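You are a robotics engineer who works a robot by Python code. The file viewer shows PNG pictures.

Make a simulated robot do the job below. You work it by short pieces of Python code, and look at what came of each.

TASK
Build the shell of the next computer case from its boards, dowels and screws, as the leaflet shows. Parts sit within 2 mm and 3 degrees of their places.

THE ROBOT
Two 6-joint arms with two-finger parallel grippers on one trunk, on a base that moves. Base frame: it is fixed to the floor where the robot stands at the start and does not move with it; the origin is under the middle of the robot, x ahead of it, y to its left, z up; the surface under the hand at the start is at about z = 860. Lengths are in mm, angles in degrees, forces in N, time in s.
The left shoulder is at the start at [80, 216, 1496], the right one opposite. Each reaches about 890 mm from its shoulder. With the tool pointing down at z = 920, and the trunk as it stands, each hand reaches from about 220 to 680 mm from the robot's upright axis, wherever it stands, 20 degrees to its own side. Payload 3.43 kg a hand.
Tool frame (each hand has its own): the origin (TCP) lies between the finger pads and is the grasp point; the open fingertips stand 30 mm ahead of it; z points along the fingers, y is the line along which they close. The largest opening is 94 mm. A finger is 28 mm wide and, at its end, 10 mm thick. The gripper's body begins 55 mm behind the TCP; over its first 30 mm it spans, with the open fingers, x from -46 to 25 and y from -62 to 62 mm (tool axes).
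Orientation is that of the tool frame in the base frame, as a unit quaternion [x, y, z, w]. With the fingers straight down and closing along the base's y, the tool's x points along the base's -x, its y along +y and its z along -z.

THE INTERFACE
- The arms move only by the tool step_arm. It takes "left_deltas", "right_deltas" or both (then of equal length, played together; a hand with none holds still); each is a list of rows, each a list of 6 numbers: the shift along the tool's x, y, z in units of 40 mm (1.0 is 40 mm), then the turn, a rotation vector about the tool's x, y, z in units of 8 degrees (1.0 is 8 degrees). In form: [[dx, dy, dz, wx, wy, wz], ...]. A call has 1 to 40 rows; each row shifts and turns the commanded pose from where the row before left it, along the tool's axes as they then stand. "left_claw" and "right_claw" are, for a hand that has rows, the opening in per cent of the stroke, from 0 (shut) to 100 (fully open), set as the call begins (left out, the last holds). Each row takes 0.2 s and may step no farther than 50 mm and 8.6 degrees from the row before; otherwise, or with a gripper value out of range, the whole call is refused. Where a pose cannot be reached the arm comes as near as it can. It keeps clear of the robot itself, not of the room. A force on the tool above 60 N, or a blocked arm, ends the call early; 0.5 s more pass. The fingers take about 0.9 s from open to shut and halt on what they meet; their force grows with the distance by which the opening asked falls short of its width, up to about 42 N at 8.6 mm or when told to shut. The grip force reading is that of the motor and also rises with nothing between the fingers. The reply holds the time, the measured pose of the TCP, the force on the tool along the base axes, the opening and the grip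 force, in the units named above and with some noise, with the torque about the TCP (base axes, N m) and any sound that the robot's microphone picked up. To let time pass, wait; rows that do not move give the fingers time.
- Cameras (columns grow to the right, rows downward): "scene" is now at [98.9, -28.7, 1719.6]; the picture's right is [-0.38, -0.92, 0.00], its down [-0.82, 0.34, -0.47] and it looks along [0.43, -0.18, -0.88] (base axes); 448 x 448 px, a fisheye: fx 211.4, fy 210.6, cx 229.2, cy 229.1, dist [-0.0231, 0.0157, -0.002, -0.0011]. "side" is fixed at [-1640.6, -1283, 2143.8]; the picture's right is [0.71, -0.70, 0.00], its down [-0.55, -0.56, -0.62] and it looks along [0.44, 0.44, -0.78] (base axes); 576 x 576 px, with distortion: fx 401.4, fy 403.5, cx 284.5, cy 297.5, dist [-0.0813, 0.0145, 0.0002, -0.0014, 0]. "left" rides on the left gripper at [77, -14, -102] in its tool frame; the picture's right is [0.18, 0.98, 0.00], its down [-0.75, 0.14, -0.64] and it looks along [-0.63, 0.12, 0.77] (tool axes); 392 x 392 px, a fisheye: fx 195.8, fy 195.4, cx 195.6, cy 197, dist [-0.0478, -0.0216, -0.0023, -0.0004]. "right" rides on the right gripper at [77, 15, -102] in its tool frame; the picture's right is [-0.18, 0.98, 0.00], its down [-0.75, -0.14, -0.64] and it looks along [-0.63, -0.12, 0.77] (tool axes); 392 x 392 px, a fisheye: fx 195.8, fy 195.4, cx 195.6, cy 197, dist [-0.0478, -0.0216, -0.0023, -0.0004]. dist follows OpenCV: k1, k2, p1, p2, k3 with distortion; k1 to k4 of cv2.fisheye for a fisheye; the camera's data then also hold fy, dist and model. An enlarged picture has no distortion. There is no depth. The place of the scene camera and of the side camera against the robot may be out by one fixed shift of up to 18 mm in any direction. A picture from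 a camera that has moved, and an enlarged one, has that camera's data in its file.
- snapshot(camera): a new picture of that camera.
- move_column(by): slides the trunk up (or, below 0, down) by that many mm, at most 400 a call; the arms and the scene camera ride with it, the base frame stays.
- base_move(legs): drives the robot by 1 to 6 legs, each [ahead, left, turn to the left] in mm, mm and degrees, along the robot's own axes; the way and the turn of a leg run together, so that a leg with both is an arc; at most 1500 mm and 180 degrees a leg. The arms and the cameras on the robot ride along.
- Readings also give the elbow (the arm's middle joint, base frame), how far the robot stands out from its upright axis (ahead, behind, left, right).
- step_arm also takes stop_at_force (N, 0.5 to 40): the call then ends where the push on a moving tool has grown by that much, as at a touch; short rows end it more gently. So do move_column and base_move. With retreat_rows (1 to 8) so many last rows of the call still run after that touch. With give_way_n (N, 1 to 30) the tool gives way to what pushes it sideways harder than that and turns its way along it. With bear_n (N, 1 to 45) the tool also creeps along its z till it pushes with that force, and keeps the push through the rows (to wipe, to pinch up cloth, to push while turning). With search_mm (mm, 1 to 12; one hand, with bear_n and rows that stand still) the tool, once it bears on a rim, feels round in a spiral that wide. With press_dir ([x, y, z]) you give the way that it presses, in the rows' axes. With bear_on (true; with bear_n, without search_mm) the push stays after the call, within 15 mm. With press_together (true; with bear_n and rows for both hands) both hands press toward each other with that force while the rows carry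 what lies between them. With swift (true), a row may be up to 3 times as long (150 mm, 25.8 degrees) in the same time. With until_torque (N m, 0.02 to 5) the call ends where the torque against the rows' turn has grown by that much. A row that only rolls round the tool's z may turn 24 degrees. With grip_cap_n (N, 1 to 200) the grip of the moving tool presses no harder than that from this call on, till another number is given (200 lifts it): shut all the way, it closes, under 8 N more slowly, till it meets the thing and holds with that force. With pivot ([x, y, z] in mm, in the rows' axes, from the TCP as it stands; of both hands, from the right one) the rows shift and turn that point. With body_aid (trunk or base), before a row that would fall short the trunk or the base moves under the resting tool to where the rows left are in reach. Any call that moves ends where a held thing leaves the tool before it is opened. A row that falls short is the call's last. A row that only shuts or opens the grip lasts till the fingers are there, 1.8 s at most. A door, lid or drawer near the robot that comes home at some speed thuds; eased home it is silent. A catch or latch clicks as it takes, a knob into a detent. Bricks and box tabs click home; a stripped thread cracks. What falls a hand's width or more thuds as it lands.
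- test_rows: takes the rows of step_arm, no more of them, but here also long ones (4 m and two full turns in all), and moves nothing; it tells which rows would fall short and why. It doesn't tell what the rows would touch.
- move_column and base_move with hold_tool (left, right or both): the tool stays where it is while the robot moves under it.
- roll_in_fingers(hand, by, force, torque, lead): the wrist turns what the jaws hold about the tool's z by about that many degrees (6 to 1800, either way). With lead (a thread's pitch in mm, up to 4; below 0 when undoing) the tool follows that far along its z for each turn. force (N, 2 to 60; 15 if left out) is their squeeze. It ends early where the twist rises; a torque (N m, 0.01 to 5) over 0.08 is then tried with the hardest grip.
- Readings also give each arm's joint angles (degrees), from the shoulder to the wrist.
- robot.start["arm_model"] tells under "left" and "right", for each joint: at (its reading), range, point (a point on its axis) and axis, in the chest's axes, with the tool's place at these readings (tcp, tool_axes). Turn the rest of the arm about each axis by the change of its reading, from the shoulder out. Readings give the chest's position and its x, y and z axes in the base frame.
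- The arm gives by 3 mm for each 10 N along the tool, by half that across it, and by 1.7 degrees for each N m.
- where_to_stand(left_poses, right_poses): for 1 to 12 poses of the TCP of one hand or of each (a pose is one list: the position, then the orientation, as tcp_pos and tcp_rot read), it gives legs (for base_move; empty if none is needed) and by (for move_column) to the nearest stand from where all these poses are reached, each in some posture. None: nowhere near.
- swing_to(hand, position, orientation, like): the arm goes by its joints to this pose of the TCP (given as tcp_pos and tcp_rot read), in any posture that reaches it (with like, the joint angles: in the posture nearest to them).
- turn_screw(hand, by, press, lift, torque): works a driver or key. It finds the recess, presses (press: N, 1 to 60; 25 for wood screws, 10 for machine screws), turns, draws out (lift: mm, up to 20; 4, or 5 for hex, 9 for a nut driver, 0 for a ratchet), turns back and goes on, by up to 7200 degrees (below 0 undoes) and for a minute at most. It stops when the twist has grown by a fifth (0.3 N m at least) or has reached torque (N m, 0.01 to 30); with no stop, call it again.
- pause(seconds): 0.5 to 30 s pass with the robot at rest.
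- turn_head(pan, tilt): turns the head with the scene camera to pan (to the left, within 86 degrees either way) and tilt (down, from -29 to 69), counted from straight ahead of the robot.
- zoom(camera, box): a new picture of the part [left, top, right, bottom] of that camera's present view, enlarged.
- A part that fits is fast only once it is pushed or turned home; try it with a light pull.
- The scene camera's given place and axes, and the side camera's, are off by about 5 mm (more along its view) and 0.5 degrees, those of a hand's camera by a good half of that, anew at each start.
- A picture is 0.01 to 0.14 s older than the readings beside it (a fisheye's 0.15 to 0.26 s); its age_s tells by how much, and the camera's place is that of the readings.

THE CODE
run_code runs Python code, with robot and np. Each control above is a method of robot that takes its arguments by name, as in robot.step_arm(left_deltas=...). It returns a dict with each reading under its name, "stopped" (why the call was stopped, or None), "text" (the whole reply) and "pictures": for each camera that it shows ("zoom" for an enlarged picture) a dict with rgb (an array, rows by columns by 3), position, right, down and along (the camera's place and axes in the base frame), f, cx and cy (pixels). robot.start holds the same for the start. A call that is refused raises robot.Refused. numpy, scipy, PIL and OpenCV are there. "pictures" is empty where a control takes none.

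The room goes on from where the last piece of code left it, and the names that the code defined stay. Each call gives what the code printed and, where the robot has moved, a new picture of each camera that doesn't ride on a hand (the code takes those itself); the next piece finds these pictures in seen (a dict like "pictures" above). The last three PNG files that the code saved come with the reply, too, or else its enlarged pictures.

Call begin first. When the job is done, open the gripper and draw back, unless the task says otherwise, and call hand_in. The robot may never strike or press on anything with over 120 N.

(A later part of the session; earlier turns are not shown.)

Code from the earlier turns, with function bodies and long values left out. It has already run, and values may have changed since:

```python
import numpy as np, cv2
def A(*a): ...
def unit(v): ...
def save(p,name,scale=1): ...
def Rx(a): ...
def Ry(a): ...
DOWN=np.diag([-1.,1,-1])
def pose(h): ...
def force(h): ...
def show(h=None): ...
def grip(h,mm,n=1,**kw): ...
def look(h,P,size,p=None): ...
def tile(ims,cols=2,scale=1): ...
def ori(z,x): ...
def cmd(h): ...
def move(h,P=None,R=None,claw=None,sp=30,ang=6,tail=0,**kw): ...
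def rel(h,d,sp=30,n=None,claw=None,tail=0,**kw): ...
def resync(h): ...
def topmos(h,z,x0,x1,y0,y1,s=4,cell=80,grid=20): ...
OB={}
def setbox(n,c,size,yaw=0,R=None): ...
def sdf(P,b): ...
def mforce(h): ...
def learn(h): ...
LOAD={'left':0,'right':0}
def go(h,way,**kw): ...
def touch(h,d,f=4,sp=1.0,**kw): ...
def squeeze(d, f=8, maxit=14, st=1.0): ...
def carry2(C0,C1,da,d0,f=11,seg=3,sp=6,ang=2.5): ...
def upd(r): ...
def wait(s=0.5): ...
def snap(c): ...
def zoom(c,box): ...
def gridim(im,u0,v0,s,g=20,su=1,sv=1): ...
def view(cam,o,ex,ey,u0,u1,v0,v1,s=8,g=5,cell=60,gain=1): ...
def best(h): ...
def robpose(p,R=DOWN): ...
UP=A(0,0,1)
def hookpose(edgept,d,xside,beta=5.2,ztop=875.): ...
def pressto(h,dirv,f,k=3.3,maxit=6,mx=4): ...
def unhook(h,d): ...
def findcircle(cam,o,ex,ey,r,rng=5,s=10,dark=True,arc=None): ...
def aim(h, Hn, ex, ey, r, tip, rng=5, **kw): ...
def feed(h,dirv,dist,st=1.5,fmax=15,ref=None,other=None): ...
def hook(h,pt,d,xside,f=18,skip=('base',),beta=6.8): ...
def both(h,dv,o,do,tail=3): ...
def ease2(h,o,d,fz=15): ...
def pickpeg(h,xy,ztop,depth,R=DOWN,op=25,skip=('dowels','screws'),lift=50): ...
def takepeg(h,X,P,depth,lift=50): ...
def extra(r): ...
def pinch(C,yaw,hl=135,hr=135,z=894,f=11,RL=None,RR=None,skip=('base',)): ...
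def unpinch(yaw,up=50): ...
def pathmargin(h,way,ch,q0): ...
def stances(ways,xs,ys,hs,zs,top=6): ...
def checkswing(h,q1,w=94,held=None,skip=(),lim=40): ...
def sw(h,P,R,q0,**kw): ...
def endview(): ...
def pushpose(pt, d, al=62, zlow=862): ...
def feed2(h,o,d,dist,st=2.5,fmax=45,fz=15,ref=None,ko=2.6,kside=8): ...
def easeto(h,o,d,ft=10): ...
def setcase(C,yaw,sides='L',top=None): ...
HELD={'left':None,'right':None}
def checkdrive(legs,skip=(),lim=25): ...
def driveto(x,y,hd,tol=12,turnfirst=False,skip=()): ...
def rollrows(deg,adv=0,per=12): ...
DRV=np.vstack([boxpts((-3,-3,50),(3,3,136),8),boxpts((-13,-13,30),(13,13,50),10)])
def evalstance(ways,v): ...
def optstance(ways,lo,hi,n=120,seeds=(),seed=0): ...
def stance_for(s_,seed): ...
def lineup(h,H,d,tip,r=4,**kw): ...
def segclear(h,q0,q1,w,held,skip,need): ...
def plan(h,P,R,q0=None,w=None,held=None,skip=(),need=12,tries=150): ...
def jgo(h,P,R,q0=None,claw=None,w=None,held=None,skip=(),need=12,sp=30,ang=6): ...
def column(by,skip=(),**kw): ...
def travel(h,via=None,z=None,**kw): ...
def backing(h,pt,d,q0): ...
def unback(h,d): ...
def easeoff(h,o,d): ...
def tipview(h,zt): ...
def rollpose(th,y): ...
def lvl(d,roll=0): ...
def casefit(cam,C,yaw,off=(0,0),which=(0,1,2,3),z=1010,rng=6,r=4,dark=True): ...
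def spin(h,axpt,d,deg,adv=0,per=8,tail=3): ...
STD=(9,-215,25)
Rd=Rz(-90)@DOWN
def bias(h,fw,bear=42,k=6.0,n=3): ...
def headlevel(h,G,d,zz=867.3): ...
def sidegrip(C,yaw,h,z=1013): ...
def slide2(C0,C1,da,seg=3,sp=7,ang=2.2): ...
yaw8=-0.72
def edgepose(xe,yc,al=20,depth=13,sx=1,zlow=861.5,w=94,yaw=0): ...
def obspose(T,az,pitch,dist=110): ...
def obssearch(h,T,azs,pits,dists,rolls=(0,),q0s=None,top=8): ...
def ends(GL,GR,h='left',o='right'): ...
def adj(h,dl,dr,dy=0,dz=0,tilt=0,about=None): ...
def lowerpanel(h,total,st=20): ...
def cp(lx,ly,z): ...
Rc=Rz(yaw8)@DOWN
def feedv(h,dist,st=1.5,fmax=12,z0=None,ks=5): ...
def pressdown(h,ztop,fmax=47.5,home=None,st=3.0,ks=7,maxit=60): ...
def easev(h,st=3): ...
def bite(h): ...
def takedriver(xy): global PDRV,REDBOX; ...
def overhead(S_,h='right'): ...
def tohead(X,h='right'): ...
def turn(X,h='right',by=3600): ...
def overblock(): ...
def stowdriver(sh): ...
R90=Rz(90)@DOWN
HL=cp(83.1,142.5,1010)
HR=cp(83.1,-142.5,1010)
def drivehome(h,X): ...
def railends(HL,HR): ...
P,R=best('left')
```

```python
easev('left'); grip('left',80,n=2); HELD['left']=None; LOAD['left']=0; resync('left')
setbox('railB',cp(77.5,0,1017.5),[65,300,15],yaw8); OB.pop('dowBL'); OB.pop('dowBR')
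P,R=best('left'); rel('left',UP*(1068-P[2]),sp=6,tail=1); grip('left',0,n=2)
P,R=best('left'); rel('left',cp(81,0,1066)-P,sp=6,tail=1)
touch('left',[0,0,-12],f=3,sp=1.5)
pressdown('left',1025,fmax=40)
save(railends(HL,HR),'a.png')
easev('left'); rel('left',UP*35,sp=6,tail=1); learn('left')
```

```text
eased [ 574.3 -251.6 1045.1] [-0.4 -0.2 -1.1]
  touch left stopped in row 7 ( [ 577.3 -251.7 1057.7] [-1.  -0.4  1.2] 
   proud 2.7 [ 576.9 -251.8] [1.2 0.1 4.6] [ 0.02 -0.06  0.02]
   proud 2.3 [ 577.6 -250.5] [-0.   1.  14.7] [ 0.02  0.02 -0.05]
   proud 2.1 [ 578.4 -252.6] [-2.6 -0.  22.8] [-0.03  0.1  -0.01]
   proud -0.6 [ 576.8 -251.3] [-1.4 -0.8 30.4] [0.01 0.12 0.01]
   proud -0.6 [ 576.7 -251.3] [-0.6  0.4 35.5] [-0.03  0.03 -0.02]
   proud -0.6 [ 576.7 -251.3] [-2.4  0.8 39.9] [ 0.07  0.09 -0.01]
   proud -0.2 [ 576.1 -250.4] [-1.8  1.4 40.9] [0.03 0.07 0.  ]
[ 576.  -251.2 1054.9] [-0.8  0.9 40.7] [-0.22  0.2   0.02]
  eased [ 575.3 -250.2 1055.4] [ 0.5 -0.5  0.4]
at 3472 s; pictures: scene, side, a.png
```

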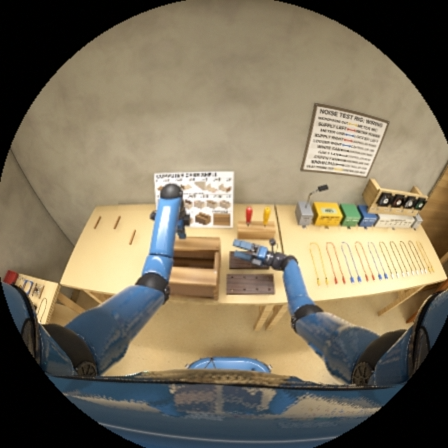

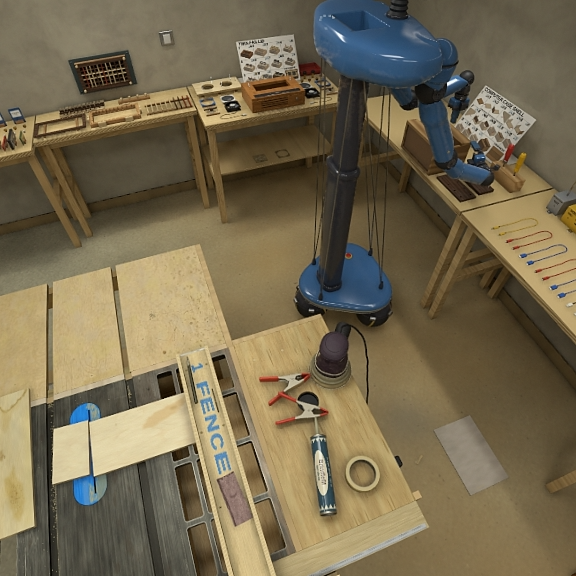

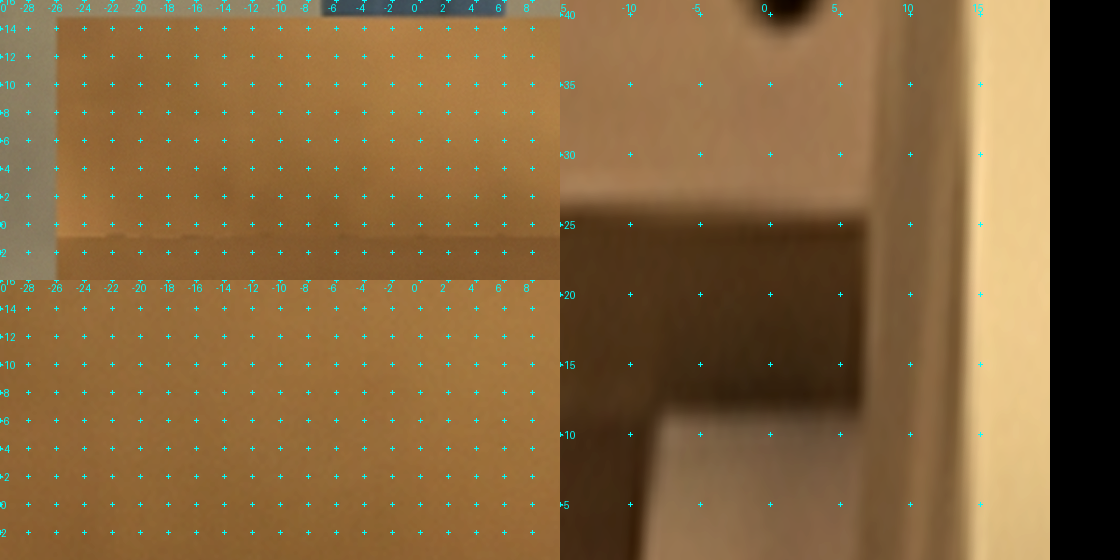

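```python
P,R=cmd('right'); go('right',[(P-R[:,2]*30+UP*40,R)]); travel('right',z=1170); travel('left',z=1170)
save(tile([look('left',cp(45,142,1010),60),look('scene',cp(45,142,1010),100)]),'b.png')
driveto(10,-570,0)
jgo('left',A(615.5,-485,1005),R90,[-15,30,62,0,-95,105],claw=25)
go('left',[(A(615.5,-465.5,975),R90)],sp=8,stop_at_force=4)
r=rel('left',-UP*40,sp=4,stop_at_force=4,tail=1); learn('left'); print(r['stopped'])
X,im,b=findcircle('left',A(615.5,-465.5,895),A(0,-1,0),A(-1,0,0),3.8,rng=4,s=15,dark=False); P,R=best('left'); print(X,R.T@(X-P))
save(tile([im,view('left',A(615.5,-465.5,878),A(0,-1,0),A(-1,0,0),-10,10,-10,10,s=15,g=2)]),'a.png')
```

```text
right path margin 15, end [  7.  17.  60.  93. -77. 157.] {}
  jgo right 2 pts; q [  0.  -4. 136.   0. -87.   0.] err [-0.7 -0.5 -0.5]
  jgo left 2 pts; q [  0.  -3. 136.   0. -87.  -0.] err [0.6 1.4 0.7]
  base [   9.9 -568.8    0.9]
  jgo left 3 pts; q [-14.  32.  65.  -0. -97. 104.] err [-1.9  1.6 -0.4]
  left path margin 20, end [-12.  32.  60.   0. -92. 102.] {}
None
[ 615.9 -466.7  895. ] [ 2.31  0.27 40.58]
at 3497 s; pictures: scene, side, b.png, a.png
```

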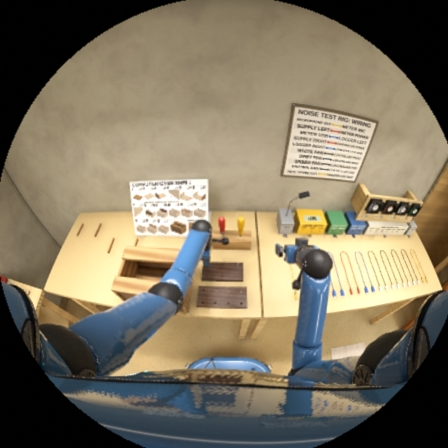

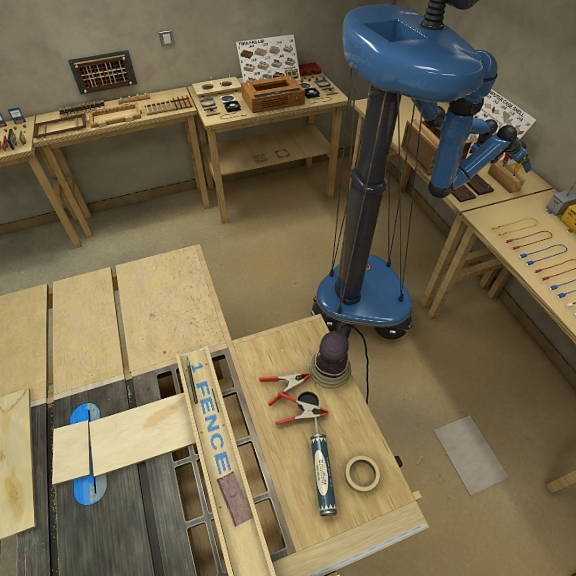

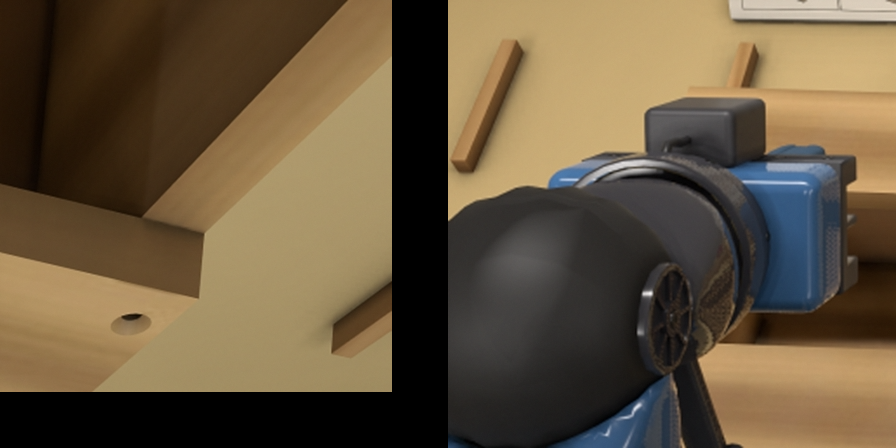

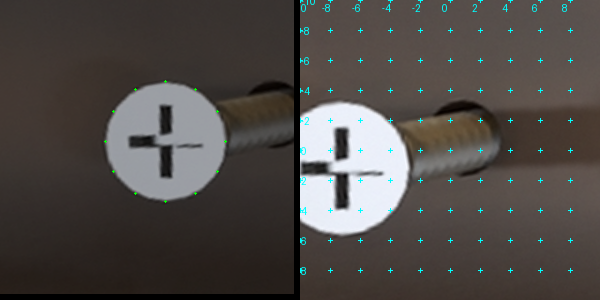

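```python
imL=takepeg('left',X,P,6.5)
P,R=cmd('left'); go('left',[(P+A(0,-25,45),R)]); travel('left',z=1170)
jgo('right',A(615.5,-605.5,990),DOWN,[-20,32,60,0,-95,-20],claw=25)
X,P,im=pickpeg('right',(615.5,-606.5),895,5); save(tile([imL,im,view('right',A(615.5,-606,878),A(0,-1,0),A(-1,0,0),-10,10,-10,10,s=15,g=2)],3),'a.png')
```

```text
closed 6.1 [-0.1  0.5 -0.5]
  left path margin 17, end [-15.  33.  65.  -0. -98. 105.] {}
  jgo left 3 pts; q [  1.  -4. 136.   1. -87.  -0.] err [0.3 1.1 0.5]
  jgo right 2 pts; q [-19.  34.  59.  -0. -93.  19.] err [-1.   1.2  0.2]
  right path margin 25, end [-18.  35.  52.   0. -87.  19.] {}
  right path margin 34, end [-18.  37.  44.  -0. -81.  19.] {}
  top at [ 616.9 -606.2  895. ] tool [-0.8  0.6 40.1] score 0.31
at 3516 s; pictures: scene, side, a.png
```

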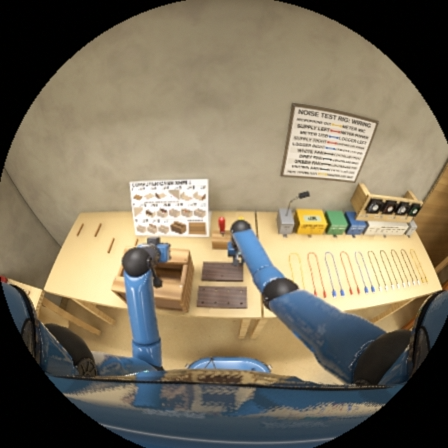

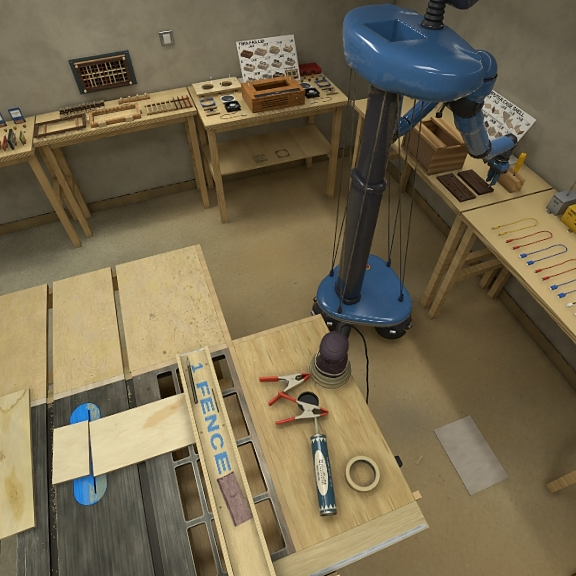

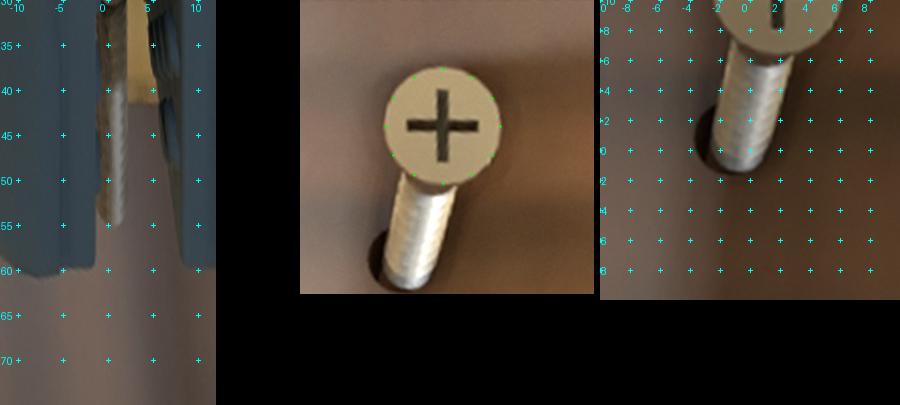

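```python
imR=takepeg('right',X+A(-0.3,1.2,0),P,6.5)
P,R=cmd('right'); go('right',[(P+UP*40,R)]); travel('right',z=1170)
SL=cp(58,142.5,1025); SR=cp(58,-142.5,1025)
driveto(-130,-250,0)
tipL=A(-1,0.2,57)
jgo('left',SL+UP*(57+18),Rc,[-7,45,55,0,-100,7])
sh,e,im,X=aim('left',SL,A(0,-1,0),A(-1,0,0),4.2,tipL)
P,R=best('left'); c=snap('right')['position']; v=unit((P-c)*A(1,1,0)); u=np.cross(v,UP); print(u,(X-P)@u,(X-P)[2])
save(tile([imR,im,view('right',P,u,-UP,-20,20,15,85,s=6)],3),'a.png')
```

```text
closed 6.2 [-0.2 -0.1  0.1]
  right path margin 19, end [-18.  35.  61.   0. -96.  19.] {}
  jgo right 2 pts; q [ -1.  -3. 136.  -1. -87.   1.] err [-0.1 -0.5 -0.1]
  base [-124.4 -244.8    0.6]
  jgo left 2 pts; q [  -7.   47.   56.    0. -102.    6.] err [-0.6  3.8 -0.4]
  hole [ 557.6 -107.8 1025. ] score 0.22 r 4.2 tool err [ 0.33 -2.82 17.09]
[ 0.74 -0.67  0.  ] 2.666584381540849 -74.07811911387603
at 3533 s; pictures: scene, side, a.png
```

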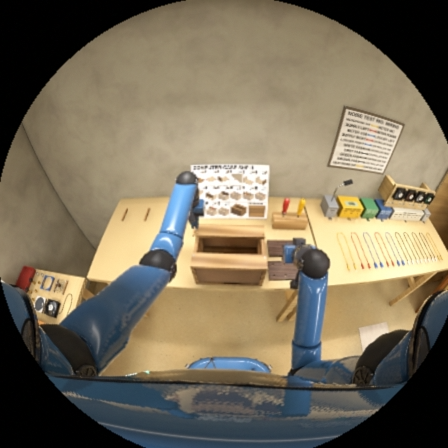

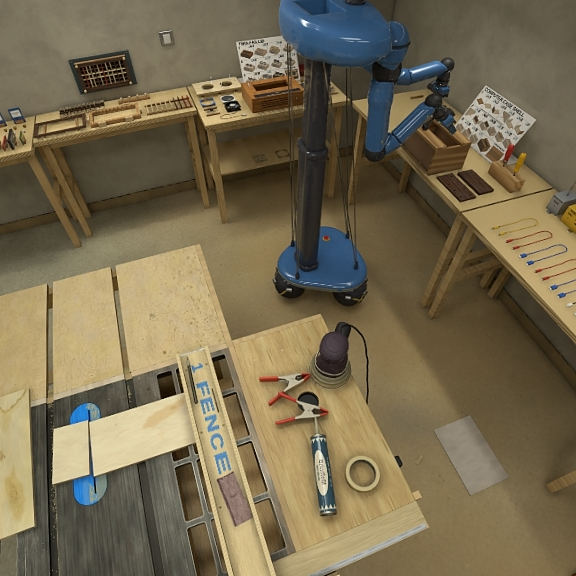

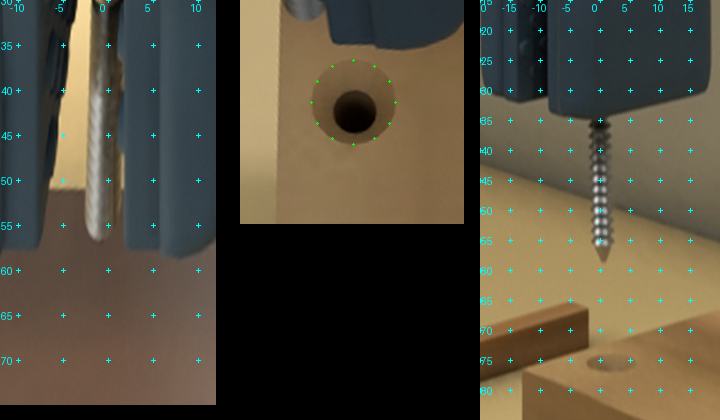

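```python
tipL=A(-1.6,0.2,57.4)
P,R=best('left'); Rn=R@Ry(1.8); P0,R0=cmd('left')
move('left',X+UP*3-Rn@tipL+(P0-P),R0@Ry(1.8),sp=4,tail=2)
P,R=best('left'); e=X-(P+R@tipL); print(e)
if np.hypot(e[0],e[1])>1.2: rel('left',A(e[0],e[1],0)*0.7,tail=2)
wait(); im=view('right',X,u,-UP,-12,12,-18,6,s=14,g=2)
feedv('left',25.5,1.5,fmax=2.5,z0=1025+57.4,ks=5)
save(tile([im,view('right',X,u,-UP,-12,12,-18,6,s=14,g=2)]),'a.png')
```

```text
[ 0.93 -0.13 -4.11]
   depth -0.9 [-0.3  0.3 -0.4] [ 0.02  0.03 -0.01]
   depth 0.6 [0.3 0.4 0.1] [ 0.01 -0.    0.02]
   depth 0.7 [ 0.2 -0.5  0.2] [-0.04  0.01  0.02]
   depth 2.9 [-0.1 -0.   0. ] [-0.01 -0.   -0.01]
   depth 4.7 [-0.2  0.4 -0.1] [ 0.    0.02 -0.01]
   depth 5.2 [ 0.3 -0.1 -0.4] [0.   0.04 0.03]
   depth 7.3 [ 0.2 -0.3  0.2] [-0.04  0.01  0.01]
   depth 7.6 [-0.  -0.1  0. ] [-0.   -0.02  0.  ]
   depth 10.5 [-0.   0.1 -0. ] [0.02 0.04 0.03]
   depth 11.0 [-0.1  0.1  0.1] [-0.03  0.01  0.01]
   depth 13.1 [-0.3  0.1 -0.4] [0.01 0.04 0.01]
   depth 13.8 [ 0.1  0.  -0.2] [-0.   -0.02  0.01]
   depth 15.2 [ 0.2 -0.1  0.2] [ 0.02 -0.01 -0.02]
   depth 16.9 [ 0.8 -0.2  0.5] [-0.09 -0.09 -0.02]
   depth 17.1 [ 1.5 -0.9  3.7] [-0.07 -0.09  0.02]
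at 3550 s; pictures: scene, side, a.png
```

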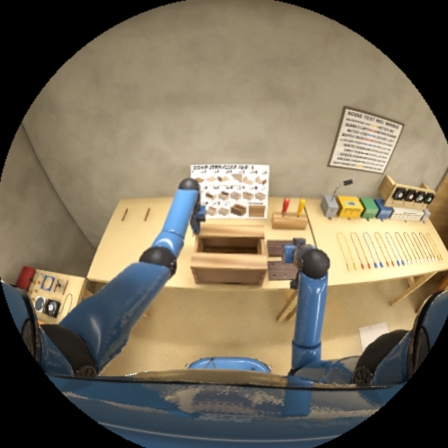

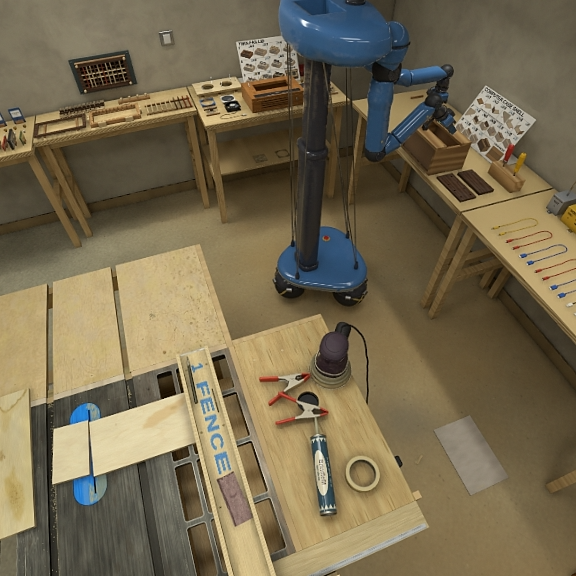

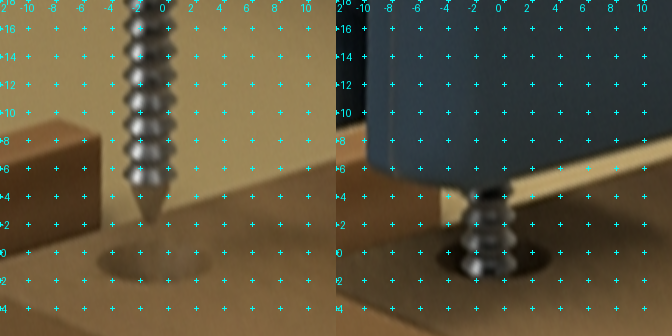

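```python
rel('left',A(0.4,-0.2,0.3),tail=2)
bite('left')
rel('left',-UP*0.8,tail=1); grip('left',22,n=2); rel('left',UP*32,sp=6,tail=1); learn('left')
im0=view('right',X,u,-UP,-12,12,-22,4,s=14,g=2); SLm=X.copy()
setbox('scrBL',SL+UP*8.5,[8,8,17]); travel('left',z=1170)
tipR=A(-0.6,-1.2,57.5)
jgo('right',SR+UP*(58+18),Rc,[-7,45,55,0,-100,-7])
sh,e,im,X=aim('right',SR,A(0,-1,0),A(-1,0,0),4.2,tipR)
P,R=best('right'); c=snap('left')['position']; v=unit((P-c)*A(1,1,0)); u=np.cross(v,UP); print(u,(X-P)@u,(X-P)[2])
save(tile([im0,im,view('left',P,u,-UP,-20,20,15,85,s=6)],3),'a.png')
```

```text
spin -60 F along 2.7 Ftool [ 0.3 -1.7 -2.7] T [0.07 0.02 0.02]
  press left [1.2 0.2 6.5] [ 555.7 -107.  1065.3]
  spin 75 F along 8.0 Ftool [-0.5  0.5 -8. ] T [ 0.01 -0.04 -0.07]
  spin 75 F along 7.8 Ftool [ 0.7  1.3 -7.8] T [-0.06  0.03 -0.09]
   pull 0.0 [1.7 0.4 6.4]
   pull 0.0 [1.7 0.2 4. ]
   pull -0.1 [2.  1.5 1.3]
   pull -0.1 [2.1 1.7 1.5]
   pull -0.1 [ 2.3  0.4 -2.4]
  jgo left 2 pts; q [  2.  -4. 136.   1. -87.  -1.] err [-0.8  2.3 -1. ]
  jgo right 2 pts; q [  -7.   45.   59.    0. -104.    8.] err [-0.8  0.8  0.5]
  hole [ 552.4 -393.1 1025. ] score 0.26 r 4.2 tool err [ 0.75 -0.39 18.88]
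[-0.76 -0.65  0.  ] 1.0133953066277404 -76.380796583843
at 3575 s; pictures: scene, side, a.png
```

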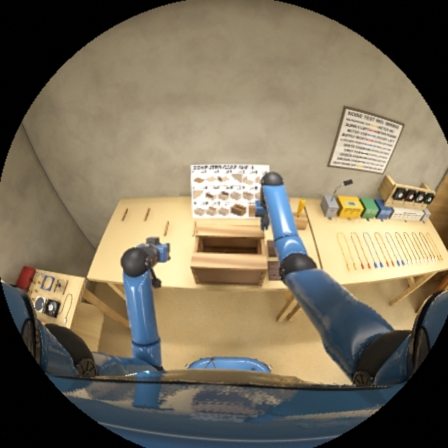

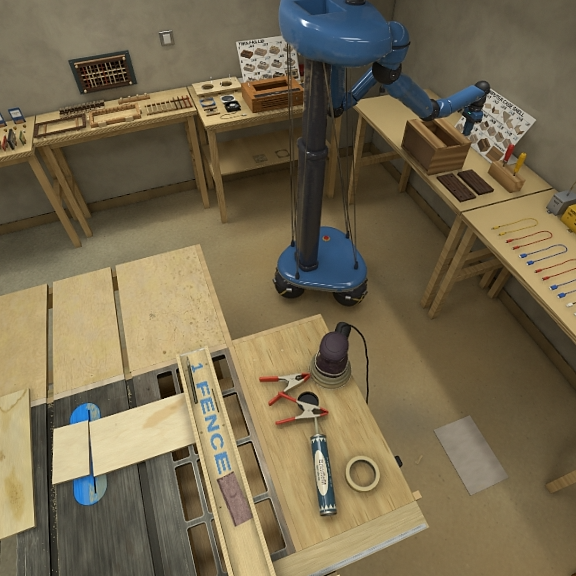

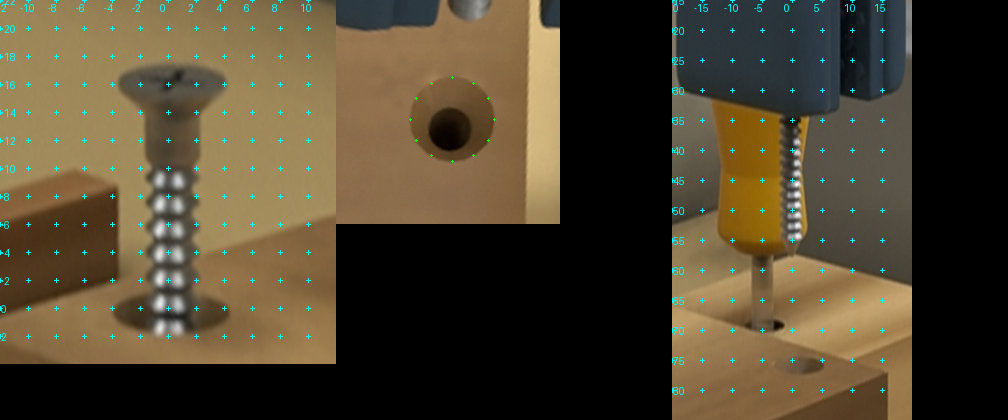

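```python
tipR=A(-1.2,-1.2,58); Q=Ry(1.3)@Rx(-1.6)
P,R=best('right'); P0,R0=cmd('right')
move('right',X+UP*3-R@Q@tipR+(P0-P),R0@Q,sp=4,tail=2)
P,R=best('right'); e=X-(P+R@tipR); print(e)
if np.hypot(e[0],e[1])>1.2: rel('right',A(e[0],e[1],0)*0.7,tail=2)
wait(); im=view('left',X,u,-UP,-12,12,-18,6,s=14,g=2)
feedv('right',25.5,1.5,fmax=2.5,z0=1025+58,ks=5)
save(tile([im,view('left',X,u,-UP,-12,12,-18,6,s=14,g=2)]),'a.png')
```

```text
[-0.08 -1.28 -2.14]
   depth -0.4 [0.  0.1 0.4] [ 0.01 -0.   -0.01]
   depth 0.3 [-0.2  0.5  0. ] [-0.    0.01  0.01]
   depth 1.4 [-0.3 -0.   0.1] [ 0.02 -0.   -0.03]
   depth 2.8 [-0.1 -0.1  0.3] [0. 0. 0.]
   depth 3.3 [-0.  -0.1 -0.3] [0.03 0.01 0.02]
   depth 6.6 [ 0.1  0.1 -0.1] [0.   0.01 0.01]
   depth 8.4 [0.3 0.1 0.1] [-0.01 -0.   -0.01]
   depth 8.6 [ 0.1  0.2 -0.1] [ 0.01  0.02 -0.01]
   depth 10.5 [ 0.1 -0.1  0.2] [-0.01  0.   -0.01]
   depth 13.7 [-0.   0.   0.1] [-0.02  0.   -0.02]
   depth 13.8 [0.6 0.1 0.3] [-0.03 -0.03 -0.01]
   depth 16.6 [0.4 0.1 0.2] [0.06 0.02 0.  ]
   depth 17.2 [ 0.  -0.1 -0.1] [-0.03  0.03  0.07]
   depth 16.8 [ 0.3 -0.4  0.8] [-0.05 -0.07  0.02]
   depth 17.0 [ 0.  -0.6  4.3] [-0.05 -0.02  0.03]
at 3593 s; pictures: scene, side, a.png
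```

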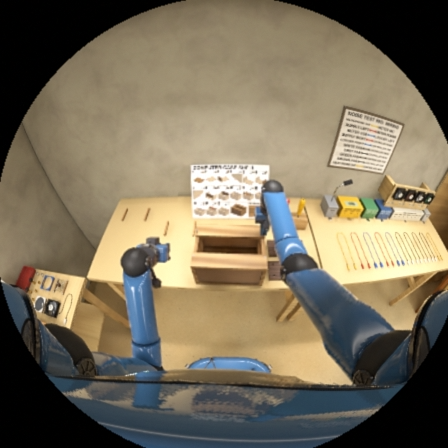

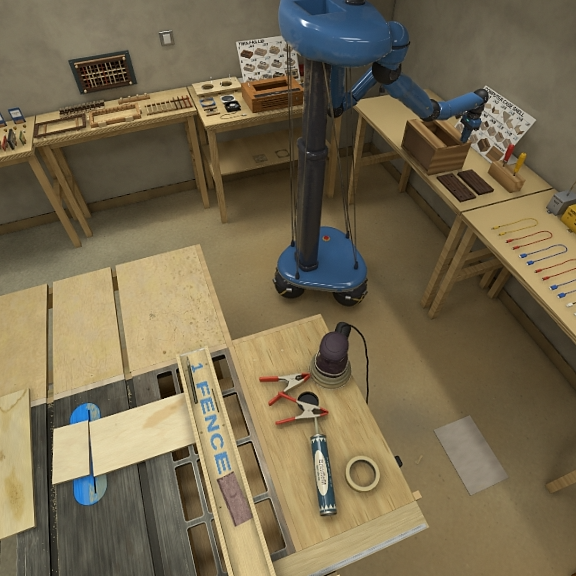

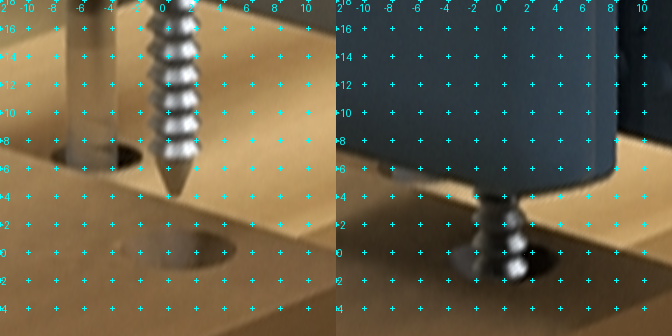

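```python
bite('right')
rel('right',-UP*0.8,tail=1); grip('right',22,n=2); rel('right',UP*32,sp=6,tail=1); learn('right')
save(view('left',X,u,-UP,-12,12,-22,4,s=14,g=2),'b.png'); SRm=X.copy()
setbox('scrBR',SR+UP*8.5,[8,8,17]); travel('right',z=1170)
driveto(*STD)
jgo('right',A(756,-533,1106),Rd,[41,47,55,0,-102,74],claw=50)
save(tile([topmos('right',1058.3,730,786,-561,-505,s=7,grid=5),look('right',A(757,-533,1000),160)]),'a.png'); show('right')
```

```text
spin -60 F along 3.0 Ftool [ 0.2 -1.  -3. ] T [ 0.04 -0.02  0.01]
  press right [-0.1 -1.7  6.6] [ 551.4 -391.9 1064.3]
  spin 75 F along 8.2 Ftool [-1.2 -0.2 -8.2] T [-0.02 -0.02 -0.05]
  spin 75 F along 7.9 Ftool [-0.1  1.4 -7.9] T [-0.02 -0.04 -0.07]
   pull -1.1 [ 1.7 -0.9  4.6]
   pull -1.1 [ 2.  -0.8  3.2]
   pull -1.2 [2.3 0.1 1.4]
   pull -1.4 [ 2.1 -0.7 -0.5]
   pull -1.5 [ 1.7 -0.8 -4.7]
  jgo right 2 pts; q [ -2.  -4. 136.  -1. -87.   1.] err [-4.1  2.  -1.1]
  base [   7.9 -218.2   25. ]
  jgo right 3 pts; q [  39.   46.   58.   -0. -104.   76.] err [0.2 0.8 0.9]
right P [ 756.4 -532.2 1106.5] x [ 0.002  1.    -0.001] z [ 0.002 -0.001 -1.   ] F [ 0.3 -0.5  0.2] T [0.03 0.01 0.01] w 47.3 g 0.1 q [  39   46   58    0 -104   76]
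at 3626 s; pictures: scene, side, b.png, a.png
```

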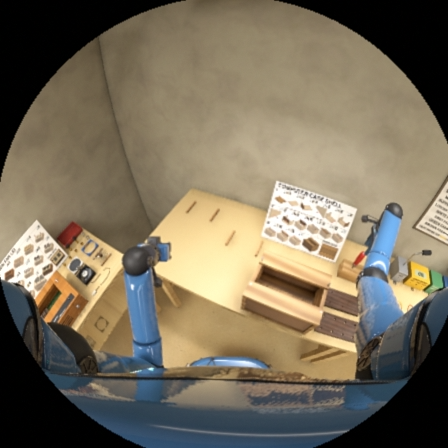

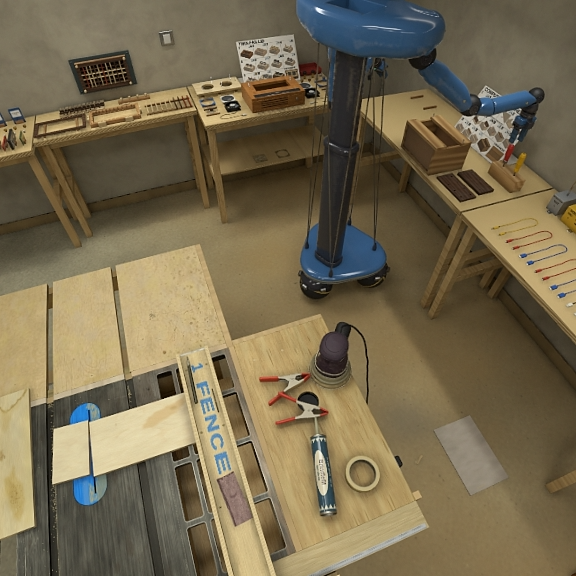

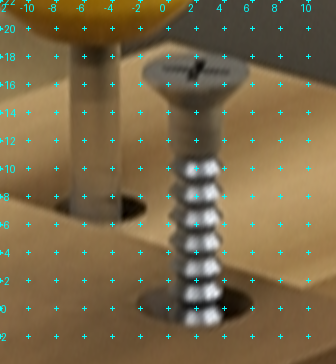

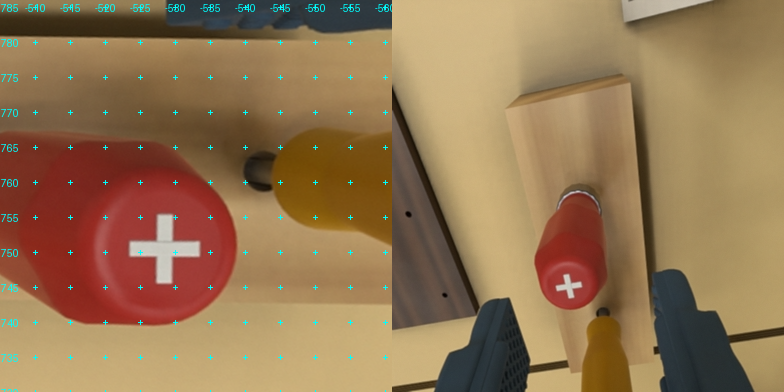

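```python
zd=unit(A(0.02,-0.024,-1)); Rdd=ori(zd,A(0,1,0)); Pa=A(752.3,-530.0,1001)
REDBOX=OB.pop('red')
P,R=best('right'); P0,R0=cmd('right'); move('right',Pa-zd*85+(P0-P),Rdd,sp=8,tail=1)
rel('right',zd*77,sp=8,stop_at_force=5,tail=1); print(pose('right')[0],force('right'))
touch('right',zd*12,f=3,sp=1.0)
rel('right',[0,0,0.3],tail=1); grip('right',0,n=3); show('right')
rel('right',-zd*10,sp=3,stop_at_force=12,tail=2)
rel('right',-zd*76,sp=8,stop_at_force=10,tail=1); HELD['right']=DRV; LOAD['right']=1.5
move('right',A(754,-532,1090),Rd,sp=5,tail=1); learn('right')
P,R=best('right'); print(P)
save(tile([view('right',P,R[:,1],R[:,2],-12,12,100,150,s=9),view('scene',P,R[:,0],R[:,2],-25,25,20,150,s=4,g=10),look('right',P+R@A(0,0,136),40)],3),'a.png')
```

```text
[ 752.25 -529.32 1008.2 ] [-0.04 -1.12 -0.5 ]
  touch right stopped in row 11  [ 752.8 -529.8 1001.8] [-0.3  0.9  1.5] 
right P [ 752.2 -529.8 1001.8] x [ 0.002  1.    -0.02 ] z [ 0.02 -0.02 -1.  ] F [-0.9  0.3  0. ] T [-0.02 -0.02  0.  ] w 26.8 g 41.8 q [ 39  44  42  -1 -85  76]
[ 754.9  -531.84 1088.65]
at 3641 s; pictures: scene, side, a.png
```

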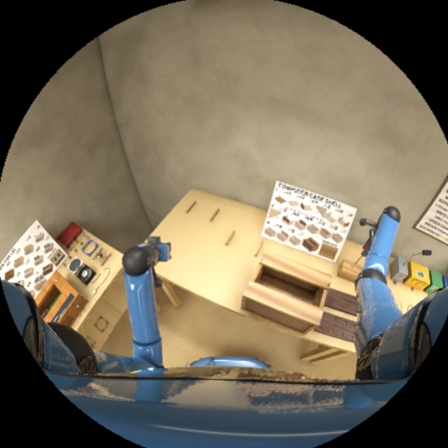

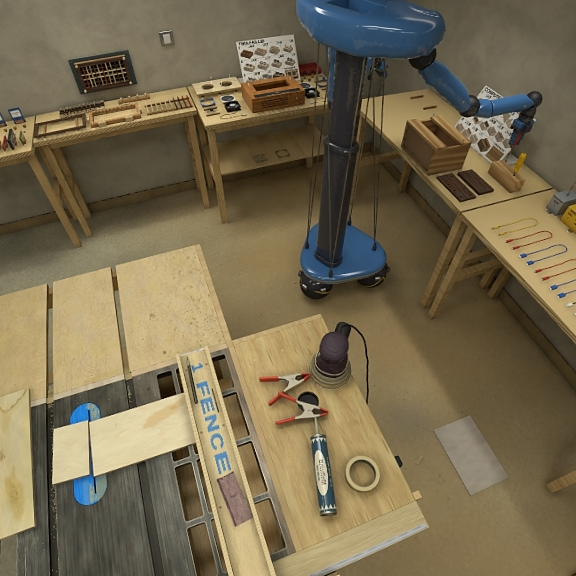

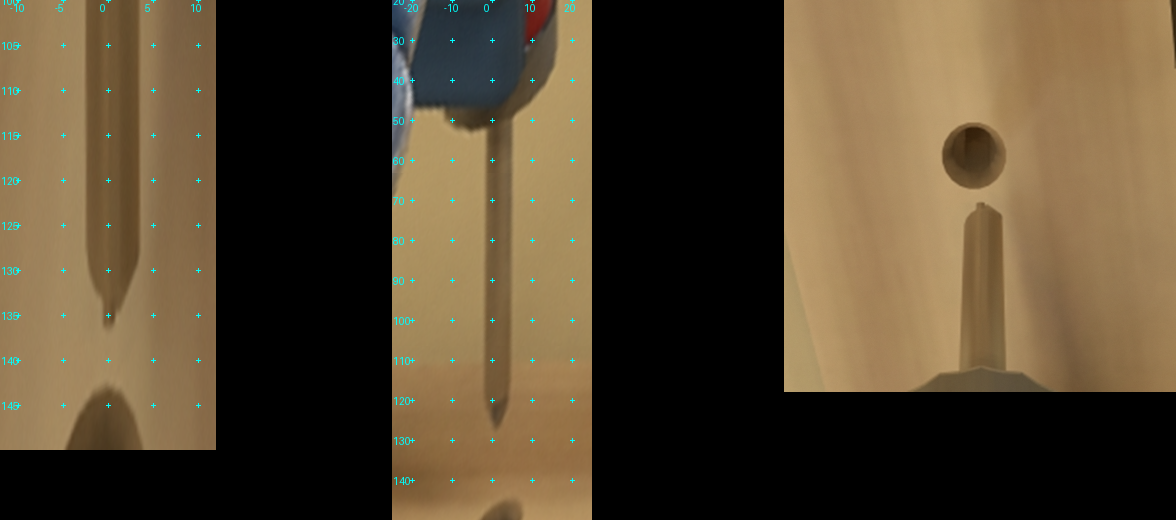

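```python
tipD=A(0,0.3,136.3)
P,R=cmd('right'); go('right',[(P+A(-40,25,12),R)],held=DRV)
travel('right',z=1210)
driveto(SRm[0]-732,SRm[1]+216,0,tol=6)
X,im=overhead(SRm); save(im,'b.png'); print(X-SRm)
if np.hypot(*(X-SRm)[:2])<2.5:
    tohead(X); P,R=best('right')
    save(tile([view('right',P,R[:,1],R[:,2],-12,12,110,160,s=9),look('right',X,24)]),'a.png')
```

```text
right path margin 4, end [  38.   37.   74.    0. -111.   77.] {}
  jgo right 2 pts; q [ -1. -12. 139.  -1. -62.   1.] err [-0.2  1.1 -0.4]
  base [-177.1 -173.4   -0.3]
  jgo right 3 pts; q [  -0.   62.   45.    0. -106.   -0.] err [ 0.6 -0.4 -1. ]
  hole [ 551.4 -393.8 1041.3] score 0.36 r 3.9 tool err [ 2.18 -1.01 23.68]
[-1.  -0.7 16.3]
  err [ 0.3 -1.  -7. ]
at 3658 s; pictures: scene, side, b.png, a.png
```

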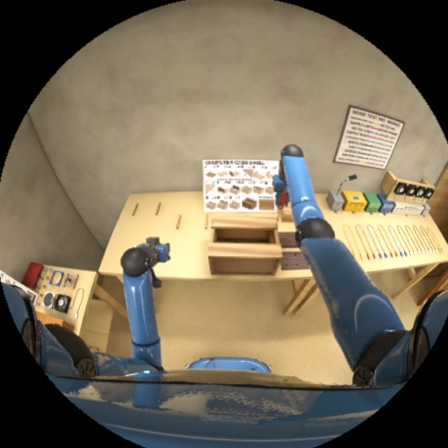

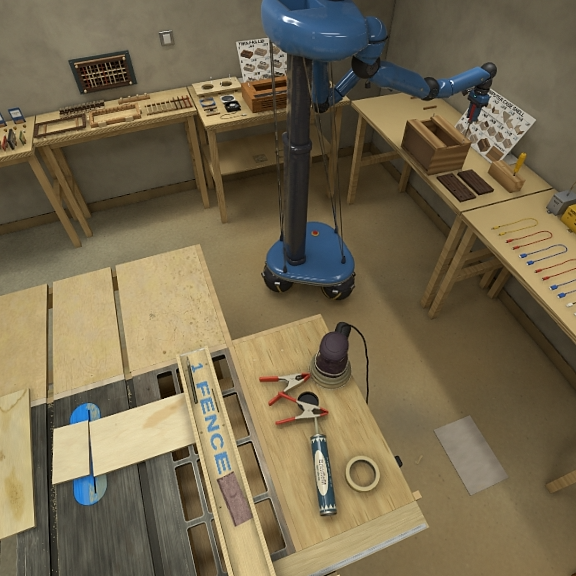

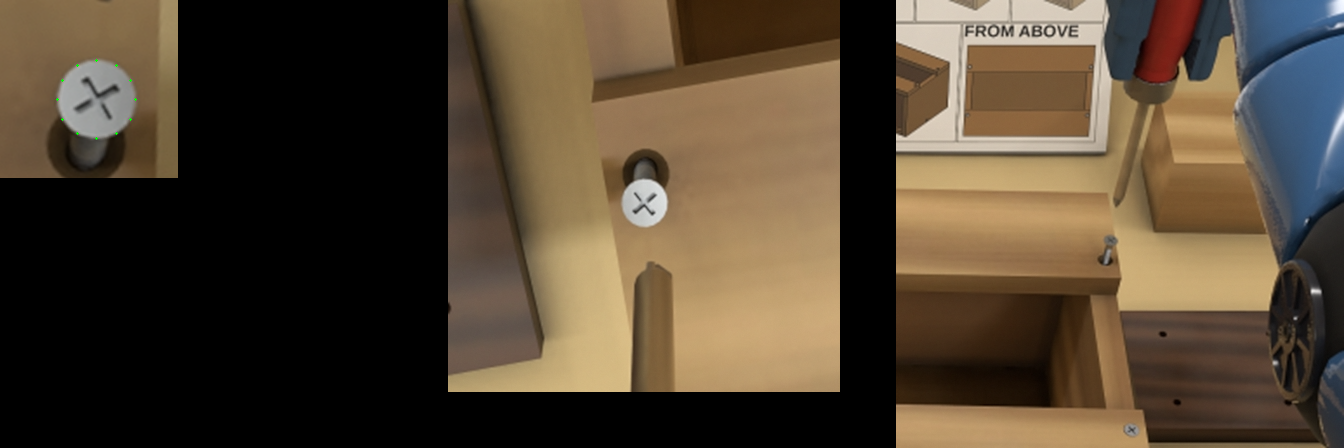

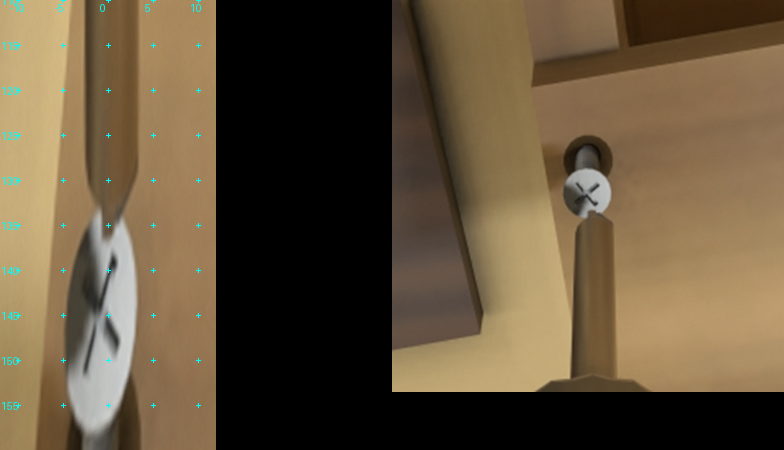

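```python
OB.pop('scrBR'); rel('right',-R[:,1]*0.9-UP*0.5,tail=2); r=turn(X)
```

```text
None | turned: 891.0 353 07:45
right P [ 549.8 -395.2 1169.8] x [0.561 0.828 0.009] z [ 0.01   0.003 -1.   ] F [0.8 0.6 5.2] T [ 0.05 -0.18  0.  ] w 26.8 g 42.1 q [   0   59   44    0 -103  124]
  tip above rail 8.5 [ 551.4 -394.9]
at 3720 s; pictures: scene, side, a.png
```

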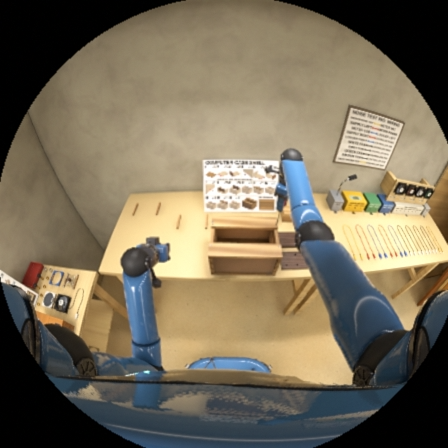

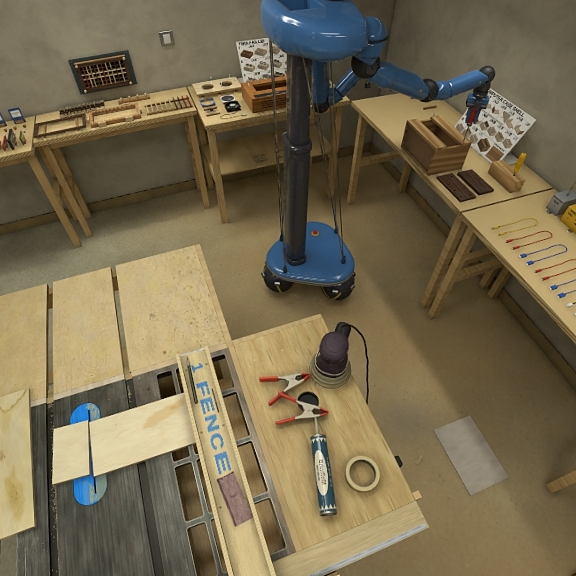

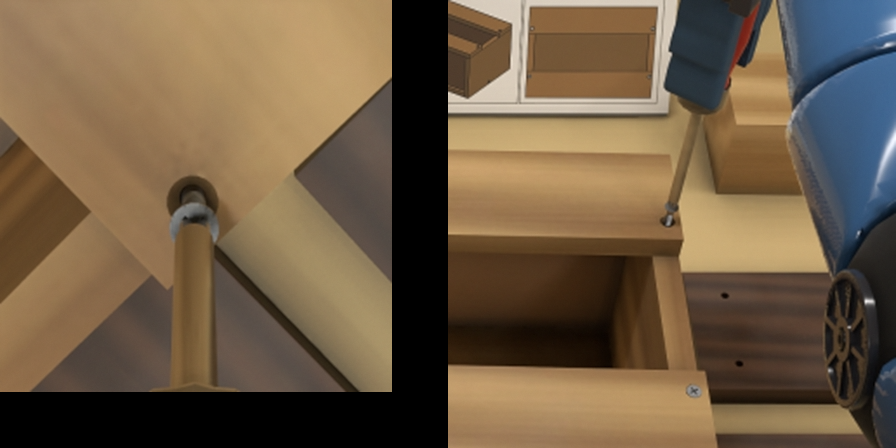

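```python
r=turn(X,by=950)
```

```text
None | turned: 948.0 320 07:51
right P [ 549.5 -395.3 1165.9] x [-0.816  0.579 -0.004] z [ 0.009  0.005 -1.   ] F [0.8 1.6 6.9] T [ 0.05 -0.09 -0.02] w 26.8 g 42.3 q [   0   59   43    0 -102   35]
  tip above rail 4.6 [ 550.8 -394.4]
at 3767 s; pictures: scene, side, a.png
```

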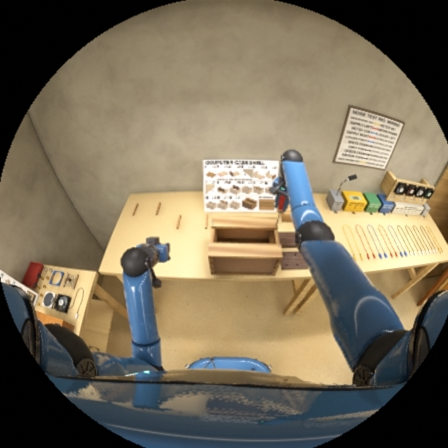

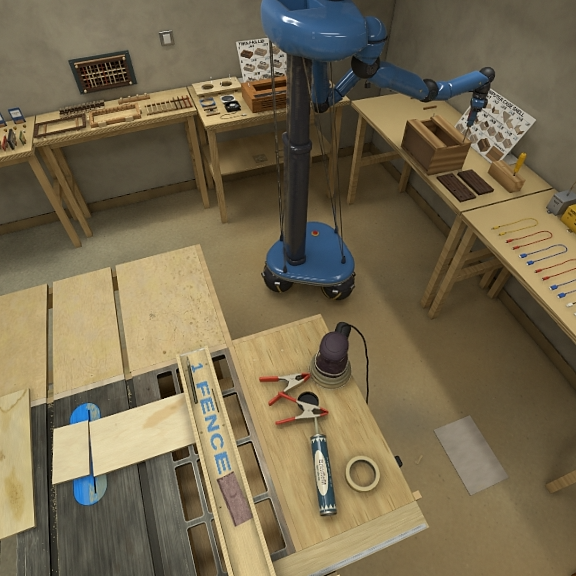

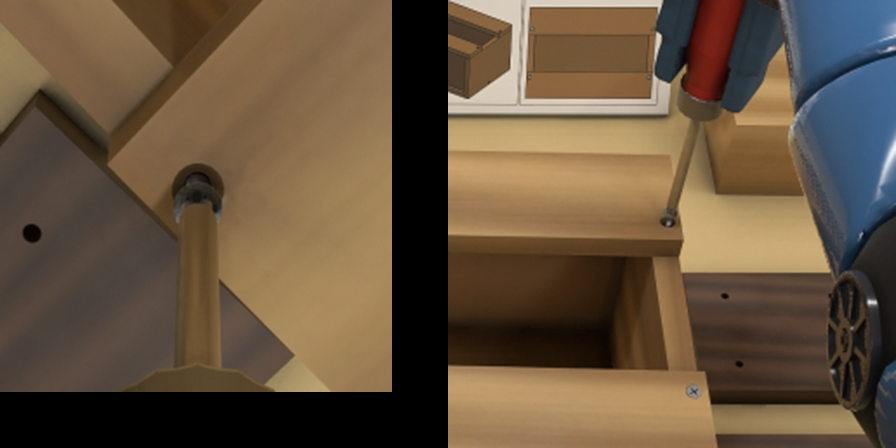

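```python
r=turn(X,by=950)
```

```text
None | turned: 828.0 277 07:56
right P [ 549.8 -393.8 1162.1] x [-0.964  0.265 -0.006] z [ 0.006 -0.002 -1.   ] F [ 0.7 -0.7  6.2] T [ 0.01 -0.13  0.  ] w 26.8 g 42.7 q [   0   59   42    0 -101   15]
  tip above rail 0.8 [ 550.7 -393.7]
at 3814 s; pictures: scene, side, a.png
```

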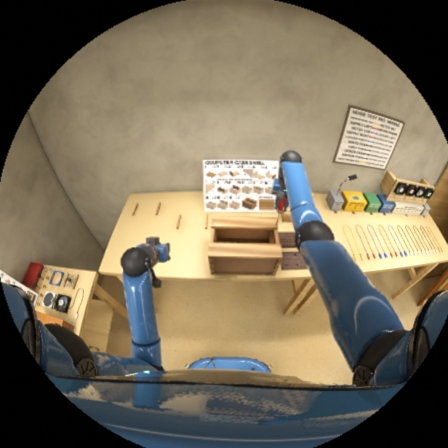

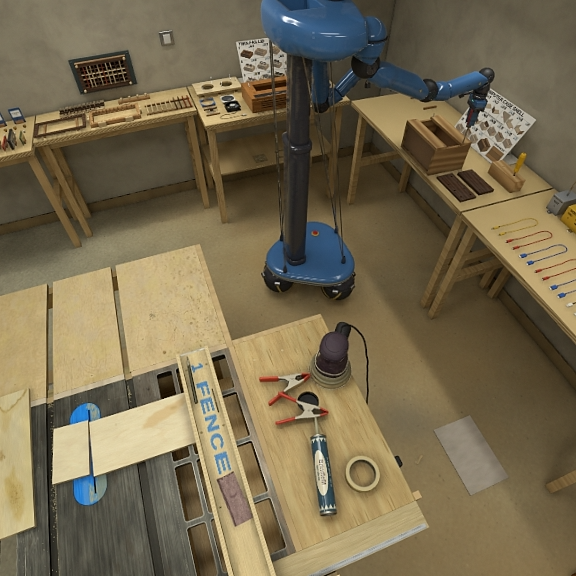

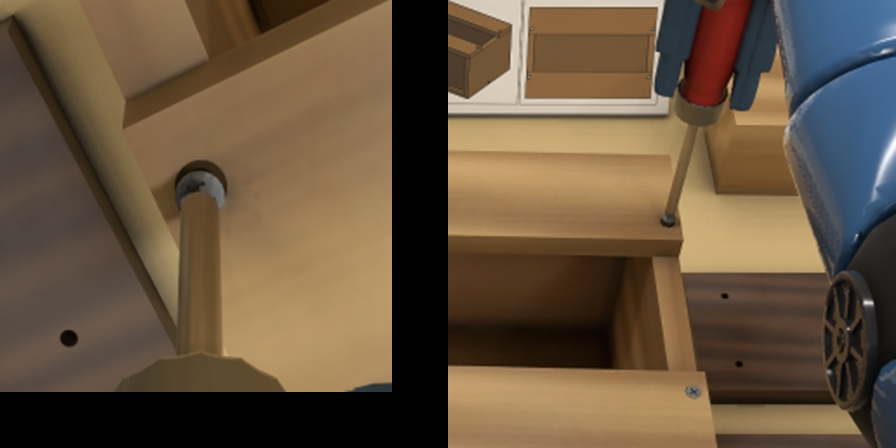

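```python
r=turn(X,by=350)
```

```text
None | turned: 347.0 93 07:58
right P [ 550.7 -393.9 1160.3] x [ 0.134 -0.991  0.   ] z [ 0.  0. -1.] F [1.9 0.1 4.6] T [-0.08 -0.21 -0.02] w 26.4 g 41.5 q [   0   60   41    0 -101  -98]
  tip above rail -1.0 [ 550.4 -393.9]
at 3837 s; pictures: scene, side, a.png
```

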